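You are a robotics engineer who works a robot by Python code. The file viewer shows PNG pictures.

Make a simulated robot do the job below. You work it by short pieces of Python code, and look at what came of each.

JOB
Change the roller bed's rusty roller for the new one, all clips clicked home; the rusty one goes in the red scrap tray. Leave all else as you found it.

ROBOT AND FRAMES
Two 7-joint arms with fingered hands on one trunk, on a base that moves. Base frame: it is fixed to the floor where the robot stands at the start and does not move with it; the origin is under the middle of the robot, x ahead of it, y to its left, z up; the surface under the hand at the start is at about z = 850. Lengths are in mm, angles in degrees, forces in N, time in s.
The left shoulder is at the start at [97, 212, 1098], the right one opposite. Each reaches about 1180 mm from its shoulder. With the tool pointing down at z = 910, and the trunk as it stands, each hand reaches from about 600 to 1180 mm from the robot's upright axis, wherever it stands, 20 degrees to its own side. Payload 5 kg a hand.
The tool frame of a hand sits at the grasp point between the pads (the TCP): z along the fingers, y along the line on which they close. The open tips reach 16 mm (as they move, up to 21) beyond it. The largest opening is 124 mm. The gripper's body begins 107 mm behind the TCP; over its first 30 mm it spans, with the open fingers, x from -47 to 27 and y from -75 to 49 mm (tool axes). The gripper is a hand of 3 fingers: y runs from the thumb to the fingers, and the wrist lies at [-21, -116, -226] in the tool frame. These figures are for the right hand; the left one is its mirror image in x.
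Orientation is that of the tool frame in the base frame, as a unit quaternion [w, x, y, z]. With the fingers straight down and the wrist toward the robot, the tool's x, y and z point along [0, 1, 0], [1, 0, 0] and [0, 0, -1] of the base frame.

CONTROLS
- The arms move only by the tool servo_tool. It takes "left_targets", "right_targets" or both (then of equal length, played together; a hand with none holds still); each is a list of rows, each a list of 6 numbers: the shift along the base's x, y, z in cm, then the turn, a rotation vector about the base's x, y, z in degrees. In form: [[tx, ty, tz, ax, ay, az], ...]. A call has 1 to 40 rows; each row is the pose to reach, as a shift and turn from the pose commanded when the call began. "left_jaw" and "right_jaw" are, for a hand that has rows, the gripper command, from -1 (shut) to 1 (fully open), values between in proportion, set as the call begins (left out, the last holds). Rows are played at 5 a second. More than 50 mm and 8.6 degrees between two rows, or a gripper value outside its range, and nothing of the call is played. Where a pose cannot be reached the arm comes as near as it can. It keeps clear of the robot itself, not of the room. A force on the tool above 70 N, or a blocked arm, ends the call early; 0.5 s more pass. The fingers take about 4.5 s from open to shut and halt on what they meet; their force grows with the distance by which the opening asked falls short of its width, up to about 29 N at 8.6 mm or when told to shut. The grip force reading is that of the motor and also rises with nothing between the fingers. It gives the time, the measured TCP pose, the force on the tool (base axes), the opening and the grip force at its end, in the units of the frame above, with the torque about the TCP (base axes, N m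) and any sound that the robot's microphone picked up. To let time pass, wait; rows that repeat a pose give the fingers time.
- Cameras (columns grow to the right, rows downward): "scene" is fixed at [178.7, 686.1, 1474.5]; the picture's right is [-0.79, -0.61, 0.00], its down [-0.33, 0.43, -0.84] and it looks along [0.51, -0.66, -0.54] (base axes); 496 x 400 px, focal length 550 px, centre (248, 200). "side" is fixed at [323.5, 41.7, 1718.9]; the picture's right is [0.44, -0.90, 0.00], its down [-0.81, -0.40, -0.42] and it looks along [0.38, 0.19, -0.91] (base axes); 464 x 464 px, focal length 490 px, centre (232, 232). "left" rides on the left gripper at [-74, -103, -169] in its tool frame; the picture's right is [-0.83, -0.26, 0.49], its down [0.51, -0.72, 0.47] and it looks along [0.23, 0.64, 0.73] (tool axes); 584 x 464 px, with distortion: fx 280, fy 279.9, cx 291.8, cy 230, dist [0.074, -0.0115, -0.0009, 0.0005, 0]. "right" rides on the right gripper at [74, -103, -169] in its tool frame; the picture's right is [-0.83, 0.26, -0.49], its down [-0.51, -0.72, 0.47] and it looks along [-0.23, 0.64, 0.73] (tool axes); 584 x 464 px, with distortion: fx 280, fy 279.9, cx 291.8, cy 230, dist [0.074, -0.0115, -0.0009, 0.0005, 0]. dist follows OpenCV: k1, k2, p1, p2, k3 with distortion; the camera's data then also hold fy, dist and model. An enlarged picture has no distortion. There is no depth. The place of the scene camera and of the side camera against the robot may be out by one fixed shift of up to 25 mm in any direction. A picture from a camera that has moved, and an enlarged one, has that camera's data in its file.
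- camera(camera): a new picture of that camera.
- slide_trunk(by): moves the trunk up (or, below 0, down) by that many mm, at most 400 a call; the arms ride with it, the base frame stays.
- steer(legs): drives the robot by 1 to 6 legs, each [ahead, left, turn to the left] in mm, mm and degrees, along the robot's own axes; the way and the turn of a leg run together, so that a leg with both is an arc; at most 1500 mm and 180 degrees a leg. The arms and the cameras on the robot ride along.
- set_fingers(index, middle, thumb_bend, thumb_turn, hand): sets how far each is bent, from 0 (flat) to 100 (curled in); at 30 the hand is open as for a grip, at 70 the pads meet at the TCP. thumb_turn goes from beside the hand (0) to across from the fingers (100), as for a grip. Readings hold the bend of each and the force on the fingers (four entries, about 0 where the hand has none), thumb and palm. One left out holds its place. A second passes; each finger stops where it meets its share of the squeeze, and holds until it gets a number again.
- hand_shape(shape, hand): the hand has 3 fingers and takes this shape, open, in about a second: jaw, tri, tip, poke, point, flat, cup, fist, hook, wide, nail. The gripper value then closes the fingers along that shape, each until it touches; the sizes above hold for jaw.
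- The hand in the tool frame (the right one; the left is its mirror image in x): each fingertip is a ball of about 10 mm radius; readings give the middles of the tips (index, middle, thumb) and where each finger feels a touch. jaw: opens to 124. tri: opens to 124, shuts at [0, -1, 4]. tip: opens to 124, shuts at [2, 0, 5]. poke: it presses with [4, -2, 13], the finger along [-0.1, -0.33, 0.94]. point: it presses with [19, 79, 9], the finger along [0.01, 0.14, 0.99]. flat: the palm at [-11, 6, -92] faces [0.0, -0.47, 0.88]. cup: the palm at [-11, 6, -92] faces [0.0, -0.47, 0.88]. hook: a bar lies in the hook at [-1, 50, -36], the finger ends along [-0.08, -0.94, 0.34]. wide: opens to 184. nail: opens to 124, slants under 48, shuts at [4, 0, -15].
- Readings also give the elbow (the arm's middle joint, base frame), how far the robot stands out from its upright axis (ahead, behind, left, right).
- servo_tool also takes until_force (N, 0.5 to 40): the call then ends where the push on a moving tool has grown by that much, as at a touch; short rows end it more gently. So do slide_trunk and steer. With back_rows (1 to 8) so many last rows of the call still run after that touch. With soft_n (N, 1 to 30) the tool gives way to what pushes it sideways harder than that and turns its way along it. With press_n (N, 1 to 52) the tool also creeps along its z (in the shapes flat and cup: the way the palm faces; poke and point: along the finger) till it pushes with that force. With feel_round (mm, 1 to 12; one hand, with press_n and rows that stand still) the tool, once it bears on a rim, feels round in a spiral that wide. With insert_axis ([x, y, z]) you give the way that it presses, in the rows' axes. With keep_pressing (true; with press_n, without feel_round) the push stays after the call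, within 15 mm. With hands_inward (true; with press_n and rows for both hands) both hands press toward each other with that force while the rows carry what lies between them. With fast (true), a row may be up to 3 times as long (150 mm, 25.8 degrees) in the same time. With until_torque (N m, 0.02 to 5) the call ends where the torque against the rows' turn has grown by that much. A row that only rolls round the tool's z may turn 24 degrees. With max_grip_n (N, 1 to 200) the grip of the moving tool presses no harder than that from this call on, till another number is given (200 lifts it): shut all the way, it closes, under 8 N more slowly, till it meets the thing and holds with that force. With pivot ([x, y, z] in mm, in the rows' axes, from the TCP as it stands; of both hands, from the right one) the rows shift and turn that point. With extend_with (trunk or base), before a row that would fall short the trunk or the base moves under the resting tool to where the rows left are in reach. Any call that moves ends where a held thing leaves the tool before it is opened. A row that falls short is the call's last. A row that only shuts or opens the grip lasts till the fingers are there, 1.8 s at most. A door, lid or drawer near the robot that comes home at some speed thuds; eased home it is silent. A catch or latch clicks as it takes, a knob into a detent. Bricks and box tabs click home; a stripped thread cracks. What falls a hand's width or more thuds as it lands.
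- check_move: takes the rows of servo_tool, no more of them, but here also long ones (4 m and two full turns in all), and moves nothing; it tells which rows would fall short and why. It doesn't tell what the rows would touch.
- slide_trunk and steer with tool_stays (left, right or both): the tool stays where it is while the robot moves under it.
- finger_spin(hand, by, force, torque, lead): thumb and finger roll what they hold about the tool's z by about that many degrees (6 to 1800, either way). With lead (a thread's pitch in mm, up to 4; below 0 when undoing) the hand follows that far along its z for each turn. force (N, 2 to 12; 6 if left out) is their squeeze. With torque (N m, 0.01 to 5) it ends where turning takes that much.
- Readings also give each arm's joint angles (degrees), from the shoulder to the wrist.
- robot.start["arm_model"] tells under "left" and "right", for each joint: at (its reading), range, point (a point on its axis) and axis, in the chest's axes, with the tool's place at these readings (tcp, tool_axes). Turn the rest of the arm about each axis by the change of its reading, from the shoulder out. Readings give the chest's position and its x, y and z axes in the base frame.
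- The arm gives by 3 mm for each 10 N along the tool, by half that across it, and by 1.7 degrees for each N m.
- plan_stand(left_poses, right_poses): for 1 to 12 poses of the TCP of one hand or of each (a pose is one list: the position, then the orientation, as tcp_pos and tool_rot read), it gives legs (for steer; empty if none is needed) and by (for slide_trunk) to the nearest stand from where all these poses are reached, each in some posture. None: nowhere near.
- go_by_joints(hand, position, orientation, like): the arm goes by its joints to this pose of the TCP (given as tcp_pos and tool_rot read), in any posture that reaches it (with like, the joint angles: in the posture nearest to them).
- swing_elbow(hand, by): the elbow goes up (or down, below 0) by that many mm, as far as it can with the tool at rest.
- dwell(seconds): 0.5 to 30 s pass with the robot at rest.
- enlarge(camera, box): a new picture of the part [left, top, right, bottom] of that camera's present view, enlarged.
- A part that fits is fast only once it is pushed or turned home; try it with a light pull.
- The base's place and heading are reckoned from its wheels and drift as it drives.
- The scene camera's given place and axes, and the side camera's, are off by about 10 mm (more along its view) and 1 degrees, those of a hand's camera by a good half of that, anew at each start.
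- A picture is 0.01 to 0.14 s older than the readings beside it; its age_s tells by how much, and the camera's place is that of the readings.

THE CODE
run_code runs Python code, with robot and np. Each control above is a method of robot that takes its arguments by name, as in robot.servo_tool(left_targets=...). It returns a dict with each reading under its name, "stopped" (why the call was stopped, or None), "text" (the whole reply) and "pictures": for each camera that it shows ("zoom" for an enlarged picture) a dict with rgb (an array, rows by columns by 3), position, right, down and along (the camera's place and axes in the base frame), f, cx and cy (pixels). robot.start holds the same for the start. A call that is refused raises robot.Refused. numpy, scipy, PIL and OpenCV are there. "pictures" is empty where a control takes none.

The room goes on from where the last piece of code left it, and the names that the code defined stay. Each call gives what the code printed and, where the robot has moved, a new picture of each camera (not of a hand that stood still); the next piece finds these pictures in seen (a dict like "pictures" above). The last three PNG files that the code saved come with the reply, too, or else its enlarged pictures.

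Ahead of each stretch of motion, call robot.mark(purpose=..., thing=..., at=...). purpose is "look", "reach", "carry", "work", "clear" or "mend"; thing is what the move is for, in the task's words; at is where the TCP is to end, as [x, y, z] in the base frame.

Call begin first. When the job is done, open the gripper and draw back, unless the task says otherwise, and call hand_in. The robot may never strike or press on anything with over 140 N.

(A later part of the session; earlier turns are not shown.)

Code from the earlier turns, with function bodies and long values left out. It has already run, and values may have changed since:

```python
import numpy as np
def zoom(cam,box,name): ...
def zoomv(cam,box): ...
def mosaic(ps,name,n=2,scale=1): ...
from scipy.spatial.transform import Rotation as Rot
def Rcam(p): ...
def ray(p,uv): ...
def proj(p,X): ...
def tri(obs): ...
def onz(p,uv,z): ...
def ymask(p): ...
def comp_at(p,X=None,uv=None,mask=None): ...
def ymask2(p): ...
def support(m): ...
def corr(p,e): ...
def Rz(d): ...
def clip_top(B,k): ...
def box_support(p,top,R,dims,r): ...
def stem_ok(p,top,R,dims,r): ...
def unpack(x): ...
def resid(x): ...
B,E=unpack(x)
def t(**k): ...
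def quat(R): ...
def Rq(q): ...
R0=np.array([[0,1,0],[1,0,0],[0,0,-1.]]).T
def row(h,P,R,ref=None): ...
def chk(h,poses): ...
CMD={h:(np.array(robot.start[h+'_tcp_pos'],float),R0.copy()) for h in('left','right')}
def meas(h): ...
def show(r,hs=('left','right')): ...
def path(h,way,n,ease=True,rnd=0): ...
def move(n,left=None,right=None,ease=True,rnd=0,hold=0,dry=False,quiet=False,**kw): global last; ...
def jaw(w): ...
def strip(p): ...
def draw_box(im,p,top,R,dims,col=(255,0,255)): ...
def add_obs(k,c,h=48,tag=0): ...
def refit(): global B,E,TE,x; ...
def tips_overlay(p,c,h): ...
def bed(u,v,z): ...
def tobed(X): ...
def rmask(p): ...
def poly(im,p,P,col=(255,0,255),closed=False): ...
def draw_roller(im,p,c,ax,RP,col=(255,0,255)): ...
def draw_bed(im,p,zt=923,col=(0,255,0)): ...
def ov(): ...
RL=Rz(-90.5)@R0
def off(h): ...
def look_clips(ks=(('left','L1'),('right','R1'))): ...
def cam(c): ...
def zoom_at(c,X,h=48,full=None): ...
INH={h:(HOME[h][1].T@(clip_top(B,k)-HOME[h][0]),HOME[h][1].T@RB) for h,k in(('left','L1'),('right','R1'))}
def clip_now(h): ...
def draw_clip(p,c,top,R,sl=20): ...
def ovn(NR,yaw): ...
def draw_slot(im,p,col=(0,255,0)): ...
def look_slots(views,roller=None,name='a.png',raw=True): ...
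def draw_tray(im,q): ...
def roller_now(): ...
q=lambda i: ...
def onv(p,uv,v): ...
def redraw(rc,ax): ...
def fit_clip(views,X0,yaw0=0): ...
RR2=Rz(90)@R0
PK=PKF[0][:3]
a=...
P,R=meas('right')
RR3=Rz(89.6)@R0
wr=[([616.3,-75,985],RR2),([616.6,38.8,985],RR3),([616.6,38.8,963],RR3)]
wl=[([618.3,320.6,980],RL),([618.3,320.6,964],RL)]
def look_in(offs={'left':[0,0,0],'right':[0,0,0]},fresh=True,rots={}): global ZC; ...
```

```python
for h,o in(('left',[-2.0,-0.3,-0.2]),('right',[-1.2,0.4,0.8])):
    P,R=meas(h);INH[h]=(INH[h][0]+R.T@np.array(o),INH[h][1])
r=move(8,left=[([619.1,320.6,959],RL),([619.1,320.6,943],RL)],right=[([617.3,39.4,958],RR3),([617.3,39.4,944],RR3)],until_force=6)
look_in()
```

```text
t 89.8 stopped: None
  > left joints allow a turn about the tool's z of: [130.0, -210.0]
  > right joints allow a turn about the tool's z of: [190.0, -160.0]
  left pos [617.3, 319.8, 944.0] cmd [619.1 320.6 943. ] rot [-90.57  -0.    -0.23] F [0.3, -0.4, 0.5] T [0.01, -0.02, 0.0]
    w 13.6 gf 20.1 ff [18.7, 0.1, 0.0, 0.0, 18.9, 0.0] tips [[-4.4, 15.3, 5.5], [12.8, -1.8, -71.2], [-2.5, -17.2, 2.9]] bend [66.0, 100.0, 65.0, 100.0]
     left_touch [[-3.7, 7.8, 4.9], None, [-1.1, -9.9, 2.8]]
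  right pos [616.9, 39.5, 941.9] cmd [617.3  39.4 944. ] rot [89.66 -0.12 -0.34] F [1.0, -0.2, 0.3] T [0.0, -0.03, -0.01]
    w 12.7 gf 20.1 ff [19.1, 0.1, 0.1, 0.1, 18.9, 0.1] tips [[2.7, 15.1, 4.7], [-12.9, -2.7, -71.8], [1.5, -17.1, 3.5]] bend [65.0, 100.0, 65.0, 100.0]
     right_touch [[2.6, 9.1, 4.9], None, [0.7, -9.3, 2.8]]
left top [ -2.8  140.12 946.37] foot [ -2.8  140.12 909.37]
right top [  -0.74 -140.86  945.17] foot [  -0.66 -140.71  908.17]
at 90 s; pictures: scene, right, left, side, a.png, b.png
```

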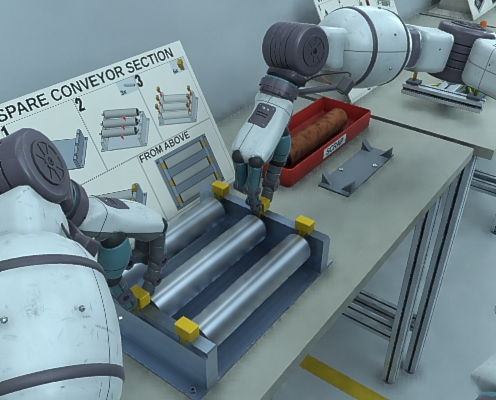

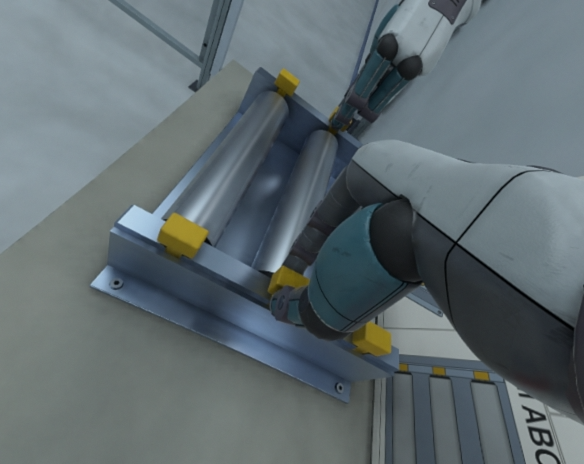

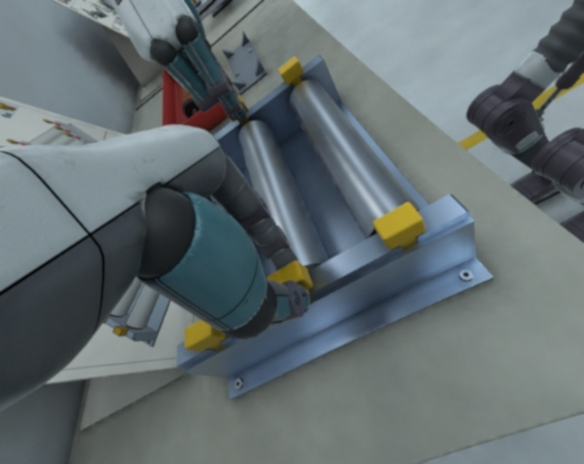

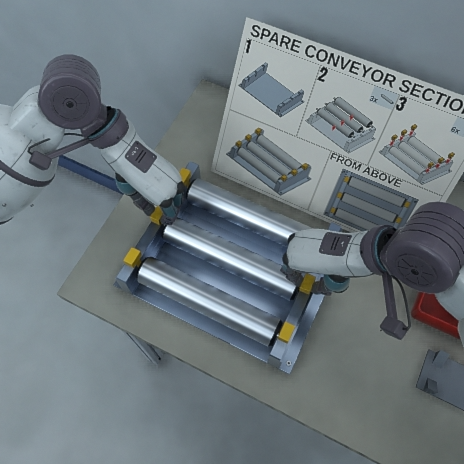

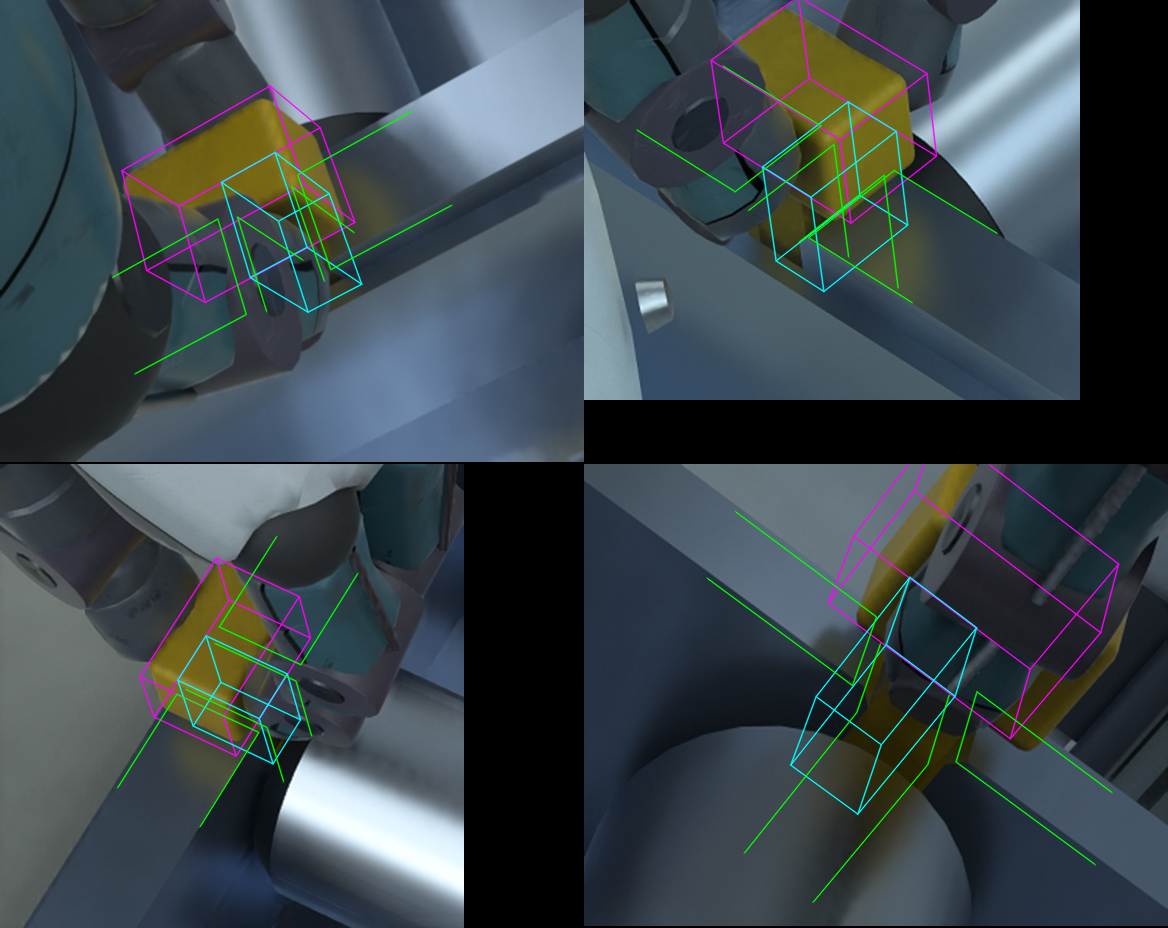

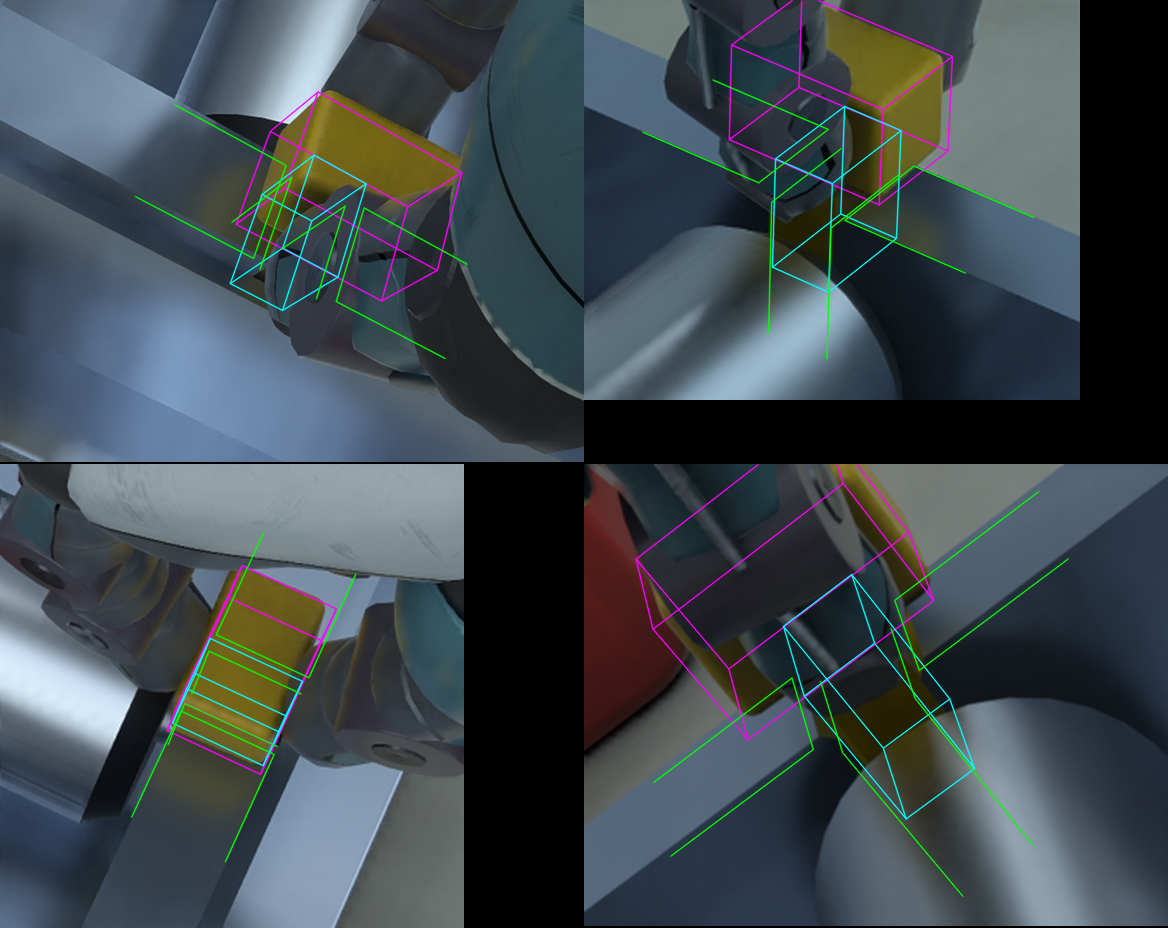

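```python
robot.mark(purpose='work',thing='left clip (press home)',at=[618.8,320.7,937])
r=move(9,left=[([618.8,320.8,930],RL)],ease=False,until_force=18)
```

```text
t 91.9 stopped: None
  > left joints allow a turn about the tool's z of: [130.0, -200.0]
  > heard: snap
  left pos [617.9, 320.9, 937.3] cmd [618.8 320.8 930. ] rot [-90.57   0.     0.  ] F [0.2, 1.5, 14.9] T [0.02, 0.03, -0.04]
    w 14.5 gf 19.8 ff [20.7, 0.1, 0.0, 0.1, 21.6, 0.1] tips [[-2.9, 14.5, 5.6], [13.3, -3.0, -71.0], [-1.0, -17.7, 2.6]] bend [67.0, 100.0, 65.0, 100.0]
     left_touch [[-3.6, 8.0, 5.6], None, [-1.0, -9.7, 2.8]]
at 92 s; pictures: scene, left, side
```

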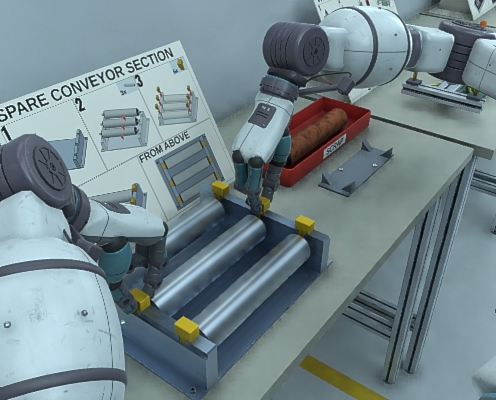

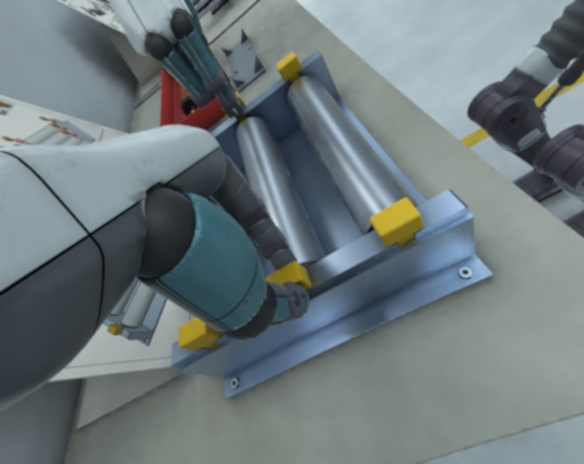

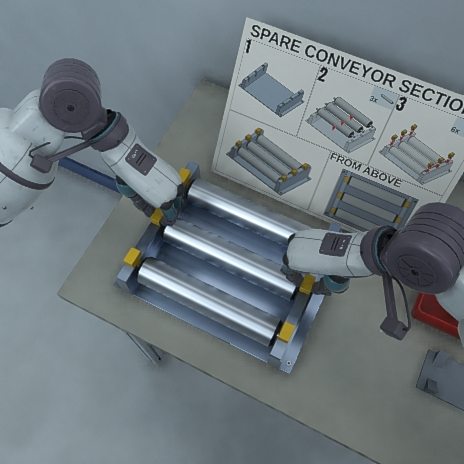

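```python
robot.mark(purpose='work',thing='right clip (press home)',at=[617.2,38.8,937])
r=move(9,left=[([618.6,320.9,937.3],RL)],right=[([617.3,38.7,931.5],RR3)],ease=False,until_force=22)
```

```text
t 94.0 stopped: None
  > left joints allow a turn about the tool's z of: [130.0, -210.0]
  > right joints allow a turn about the tool's z of: [170.0, -170.0]
  > heard: snap
  left pos [617.1, 320.4, 938.9] cmd [618.6 320.9 937.3] rot [-90.57   0.11  -0.12] F [-0.4, 3.4, 2.3] T [0.03, 0.0, -0.02]
    w 14.5 gf 19.8 ff [16.8, 0.0, 0.1, 0.0, 20.1, 0.0] tips [[-2.9, 14.5, 5.6], [13.3, -3.0, -71.0], [-1.0, -17.7, 2.6]] bend [67.0, 100.0, 65.0, 100.0]
     left_touch [[-2.7, 8.2, 4.3], None, [-1.4, -10.6, 3.6]]
  right pos [617.5, 38.6, 936.3] cmd [617.3  38.7 931.5] rot [89.54 -0.12 -0.34] F [3.4, -3.6, 11.9] T [-0.02, 0.0, -0.01]
    w 13.1 gf 19.7 ff [18.4, 0.0, 0.0, 0.0, 22.4, 0.0] tips [[2.8, 13.6, 5.1], [-12.9, -2.7, -71.8], [1.0, -17.8, 3.0]] bend [66.0, 100.0, 65.0, 100.0]
     right_touch [[3.1, 8.3, 4.9], None, [2.5, -10.0, 2.9]]
at 94 s; pictures: scene, right, side
```

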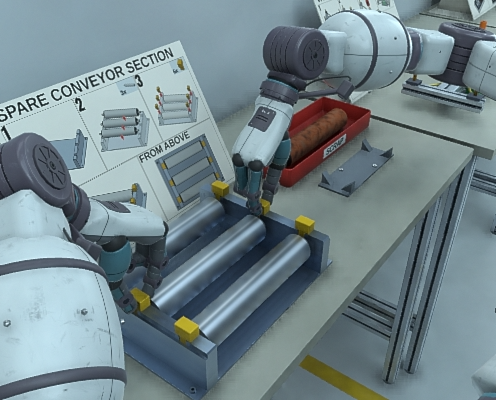

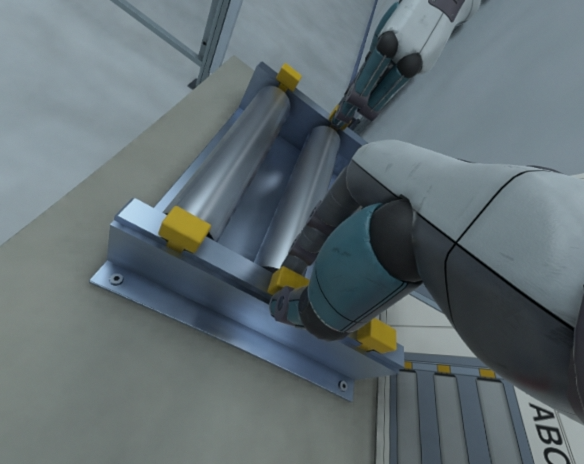

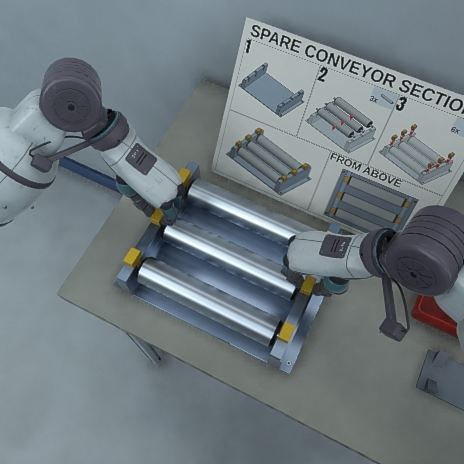

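```python
robot.mark(purpose='work',thing='clips (light pull to check)',at=[617.6,38.3,939])
r=move(4,left=[([618.6,321.3,940.2],RL)],right=[([617.8,38.2,939.7],RR3)],ease=False,hold=2)
```

```text
t 95.3 stopped: None
  > left joints allow a turn about the tool's z of: [130.0, -210.0]
  > right joints allow a turn about the tool's z of: [190.0, -160.0]
  left pos [617.1, 320.8, 939.3] cmd [618.6 321.3 940.2] rot [-90.57  -0.    -0.23] F [-1.3, 0.3, -4.9] T [-0.01, 0.0, -0.05]
    w 14.0 gf 20.1 ff [17.1, 0.1, 0.1, 0.0, 16.6, 0.0] tips [[-2.9, 14.5, 5.6], [13.3, -3.0, -71.0], [-1.0, -17.7, 2.6]] bend [66.0, 100.0, 65.0, 100.0]
     left_mean force [-1.7, 0.19, -4.33]
     left_touch [[-2.3, 7.5, 5.4], None, [-1.0, -9.7, 2.9]]
  right pos [617.1, 38.3, 937.2] cmd [617.8  38.2 939.7] rot [89.66 -0.12 -0.23] F [3.4, 2.1, -0.9] T [0.08, 0.01, -0.01]
    w 13.1 gf 19.9 ff [19.5, 0.0, 0.1, 0.0, 17.6, 0.0] tips [[3.8, 15.2, 4.8], [-12.9, -2.7, -71.8], [0.9, -17.8, 2.5]] bend [66.0, 100.0, 65.0, 100.0]
     right_mean force [2.52, 1.44, -1.61]
     right_touch [[2.5, 7.7, 5.1], None, [1.9, -10.0, 3.0]]
at 95 s; pictures: scene, side
```

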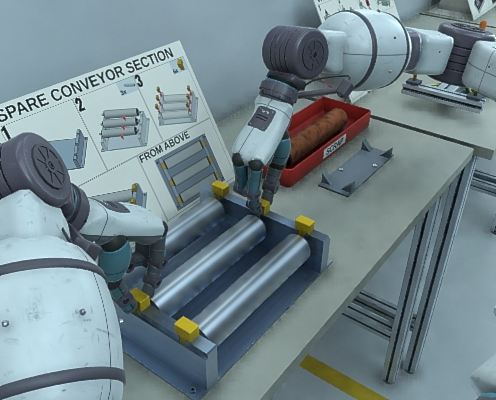

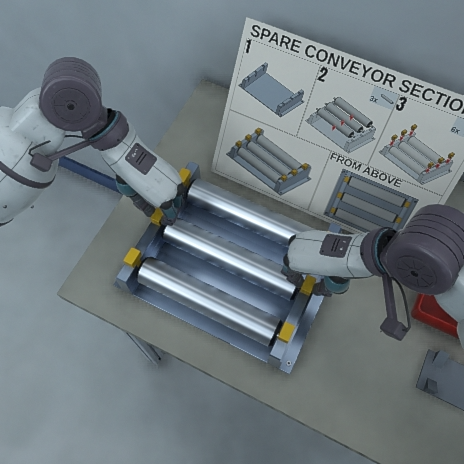

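```python
r=move(1,left=[([618.3,321.3,938.3],RL)],right=[([618.2,38.4,940.9],RR3)],ease=False,hold=2)
```

```text
t 96.0 stopped: None
  > left joints allow a turn about the tool's z of: [130.0, -210.0]
  > right joints allow a turn about the tool's z of: [190.0, -160.0]
  left pos [617.1, 320.9, 939.1] cmd [618.3 321.3 938.3] rot [-90.57  -0.    -0.23] F [-1.6, 0.1, -0.7] T [0.03, -0.03, -0.02]
    w 13.9 gf 20.0 ff [18.0, 0.1, 0.1, 0.0, 17.2, 0.1] tips [[-4.1, 15.4, 4.8], [13.3, -3.0, -71.0], [-1.0, -17.7, 2.6]] bend [66.0, 100.0, 65.0, 100.0]
     left_mean force [-1.16, -0.61, -0.91]
     left_touch [[-2.9, 7.8, 5.3], None, [-0.9, -10.7, 4.0]]
  right pos [617.2, 38.7, 937.5] cmd [618.2  38.4 940.9] rot [89.66 -0.   -0.23] F [2.8, -1.6, -4.3] T [0.06, -0.03, -0.01]
    w 13.0 gf 20.0 ff [17.2, 0.0, 0.0, 0.1, 18.2, 0.0] tips [[3.7, 14.5, 4.6], [-12.9, -2.7, -71.8], [0.9, -17.8, 2.5]] bend [66.0, 100.0, 65.0, 100.0]
     right_mean force [2.32, -0.35, -4.02]
     right_touch [[3.0, 8.2, 5.0], None, [1.5, -10.0, 3.8]]
at 96 s; pictures: scene, side
```

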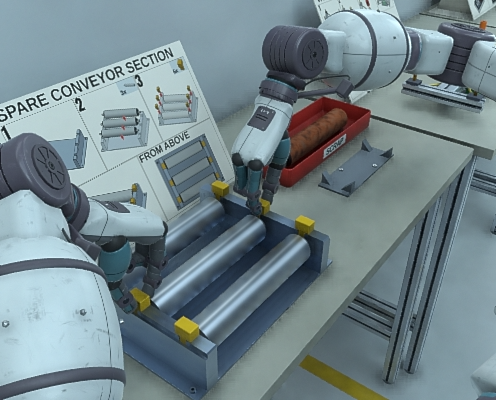

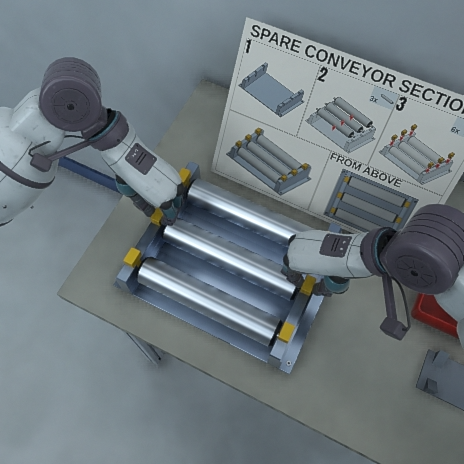

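```python
robot.mark(purpose='clear',thing='clips',at=[630,-20,1090])
r=move(1,left=[(CMD['left'][0],RL)],right=[([618.2,38.4,939.5],RR3)],hold=2,left_jaw=jaw(44),right_jaw=jaw(44))
wl=[([618.3,321.3,985],RL),([630,385,1090],Rz(-60)@R0)];wr=[([618.2,38.4,985],RR3),([630,-20,1090],Rz(60)@R0)]
if r['left_gripper_width']>30 and r['right_gripper_width']>30:
    r=move(12,left=wl,right=wr,rnd=15,left_jaw=1,right_jaw=1)
a=[];b=[]
for k in['L0','L1','L2','R0','R1','R2']:
    X=clip_top(B,k);v=[(c,zoom_at(c,X-[0,0,10],25)) for c in('scene','side')]
    try:
        f_,e_=fit_clip(v,X,B[3]);print(k,f_[:3]-X,f_[3],e_)
    except Exception as ex: print(k,ex)
    a.append(v[0][1]);b.append(v[1][1])
mosaic(a,'a.png',n=3);mosaic(b,'b.png',n=3)
p=zoom_at('scene',[741,-320,880],85);im=p['rgb'].copy();draw_tray(im,corr(p,E['scene']));mosaic([{'rgb':im},zoom_at('side',bed(0,0,900),130)],'c.png')
```

```text
t 97.2 stopped: None
  > left joints allow a turn about the tool's z of: [130.0, -210.0]
  > right joints allow a turn about the tool's z of: [190.0, -160.0]
  left pos [617.4, 319.9, 938.3] cmd [618.3 321.3 938.3] rot [-90.46  -0.    -0.23] F [-0.6, -0.2, 0.0] T [-0.02, 0.02, 0.01]
    w 36.9 gf 0.0 ff [0.0, 0.0, 0.0, 0.0, 0.0, 0.0] tips [[-0.8, 30.5, 6.1], [12.9, -4.3, -62.5], [-0.4, -31.3, 4.5]] bend [56.0, 96.0, 57.0, 100.0]
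     left_mean force [0.02, -0.15, 0.16]
  right pos [616.2, 39.5, 937.8] cmd [618.2  38.4 939.5] rot [89.66 -0.   -0.23] F [0.0, 0.6, 0.9] T [0.01, -0.03, 0.03]
    w 35.4 gf 0.1 ff [0.0, 0.0, 0.0, 0.0, 0.1, 0.0] tips [[1.4, 28.2, 5.1], [-13.4, -4.9, -61.9], [1.5, -30.6, 3.9]] bend [57.0, 96.0, 57.0, 100.0]
     right_mean force [-0.14, -0.27, 0.15]
t 100.2 stopped: None
  > left joints allow a turn about the tool's z of: [100.0, -130.0]
  > right joints allow a turn about the tool's z of: [160.0, -180.0]
  left pos [630.9, 385.6, 1090.4] cmd [ 630.  385. 1090.] rot [-60.09   0.01  -0.47] F [-1.1, 0.6, -0.4] T [0.02, -0.02, 0.04]
    w 119.4 gf 0.0 ff [0.1, 0.0, 0.1, 0.1, 0.1, 0.0] tips [[-0.1, 68.6, 3.9], [13.2, -3.7, -57.0], [-0.8, -73.5, 2.1]] bend [31.0, 93.0, 32.0, 97.0]
  right pos [629.6, -20.8, 1088.6] cmd [ 630.  -20. 1090.] rot [59.98 -0.09 -0.33] F [0.0, 0.4, 0.2] T [0.03, 0.0, 0.0]
    w 118.1 gf 0.1 ff [0.0, 0.0, 0.1, 0.0, 0.0, 0.1] tips [[0.1, 71.6, 3.2], [-13.2, -4.2, -57.2], [-0.8, -71.9, 1.9]] bend [30.0, 93.0, 34.0, 97.0]
L0 [0.01 0.06 0.04] -0.5499718143054677 0.4789586990340196
L1 [ 0.04  0.07 -0.08] -0.7098494247805615 0.43399632283590583
L2 [-0.01 -0.01 -0.11] -0.6167927984976266 1.047923686541821
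R0 [ 0.03 -0.03 -0.09] -0.35454652885406046 0.5468682261383654
R1 [ 0.09 -0.14 -0.13] 1.0591182854557426 0.2693167148615124
R2 [ 0.2  -0.22 -0.06] 0.2729034052542268 0.29918685675119555
at 105 s; pictures: scene, right, left, side, a.png, b.png, c.png
```

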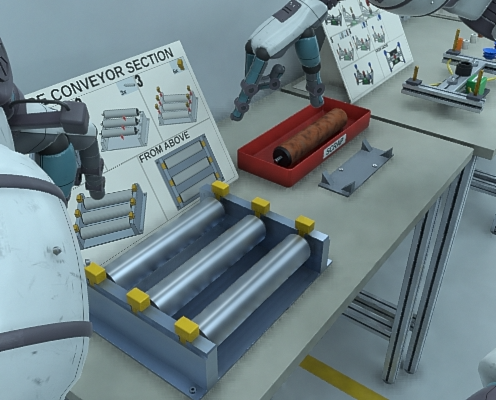

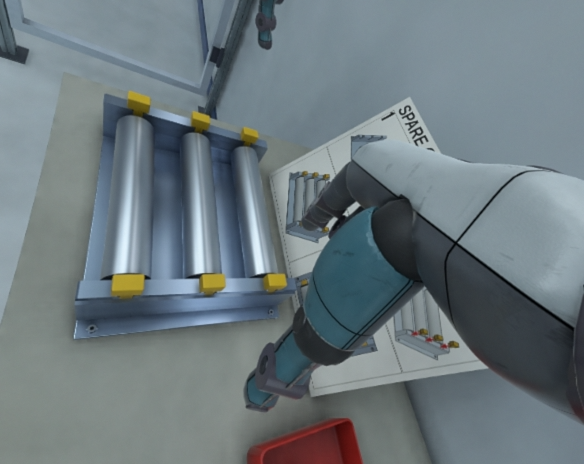

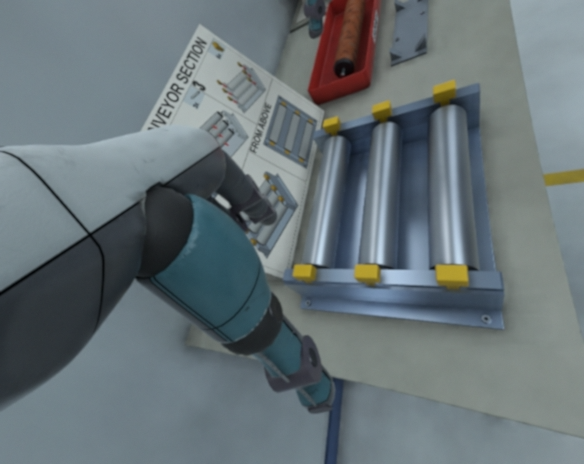

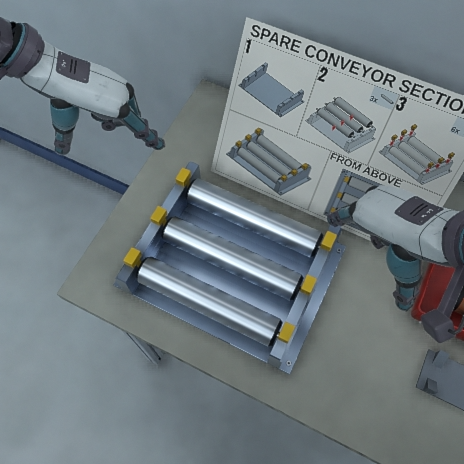

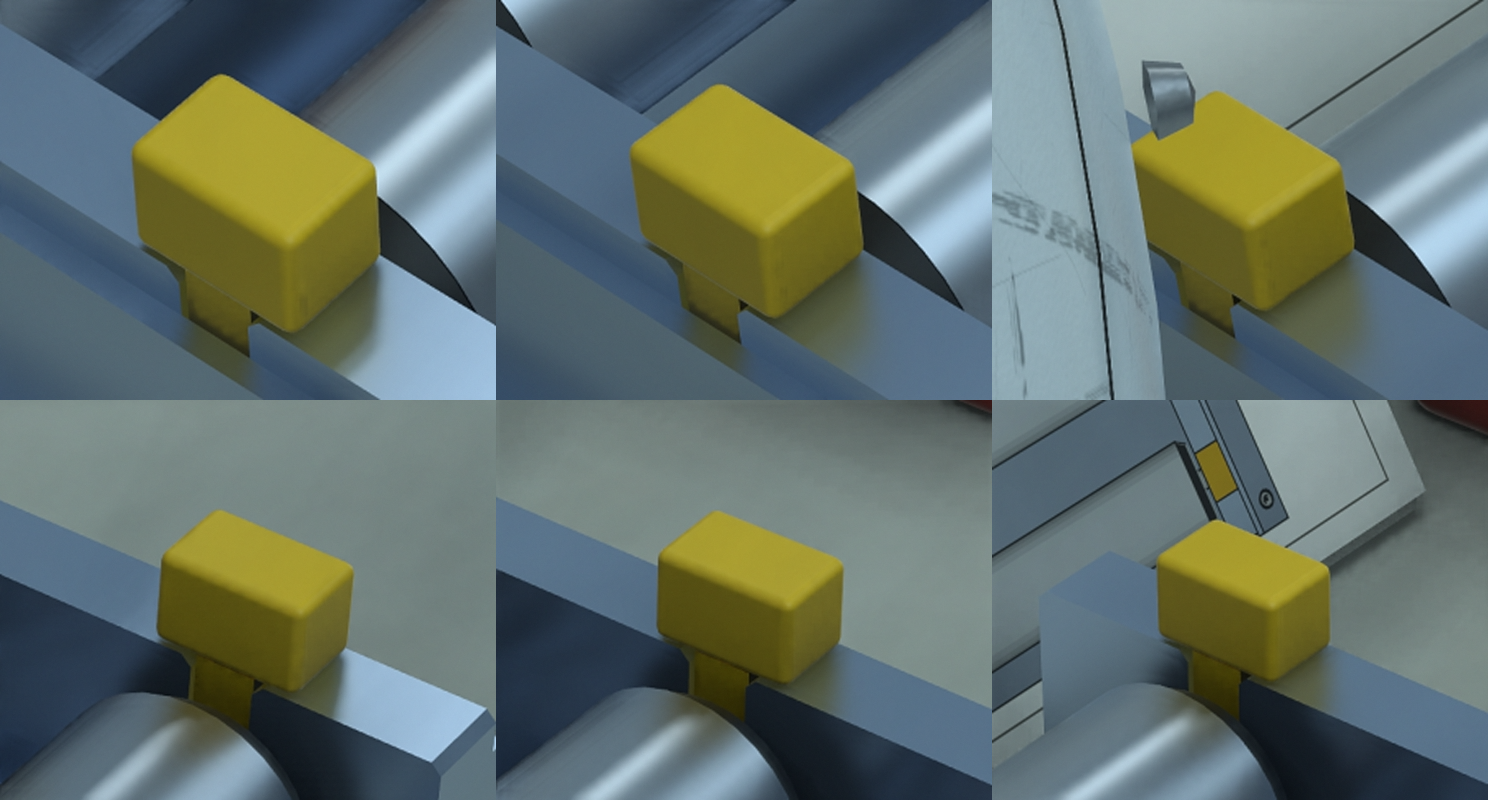

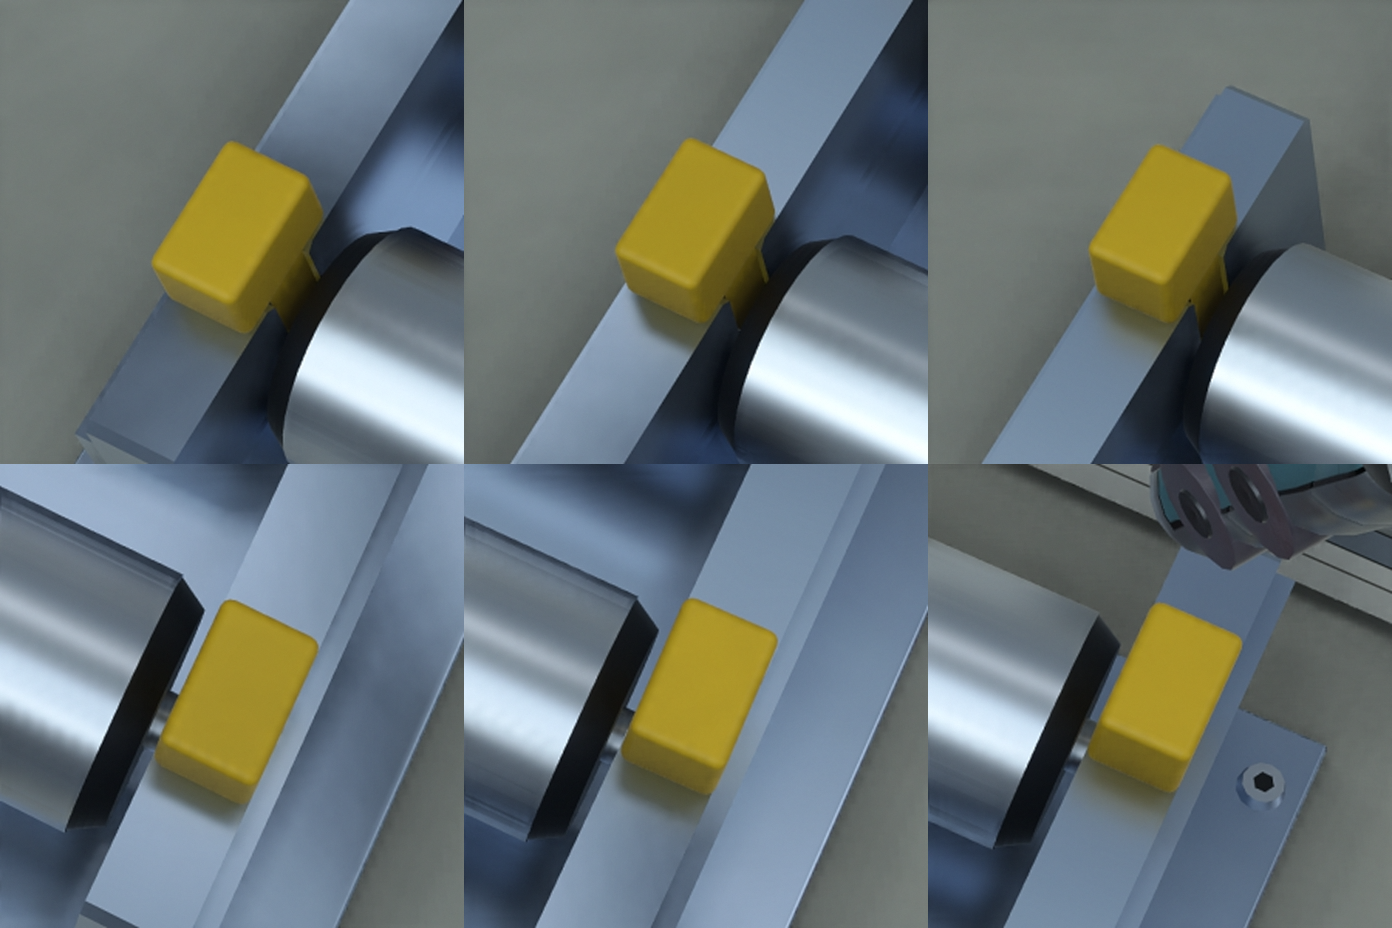

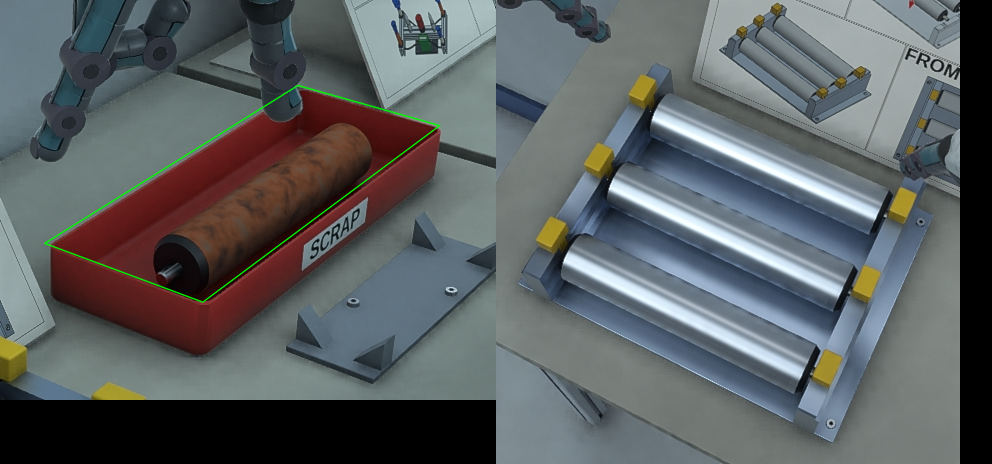

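Request:
hand_in()

```text
Handed in.
```

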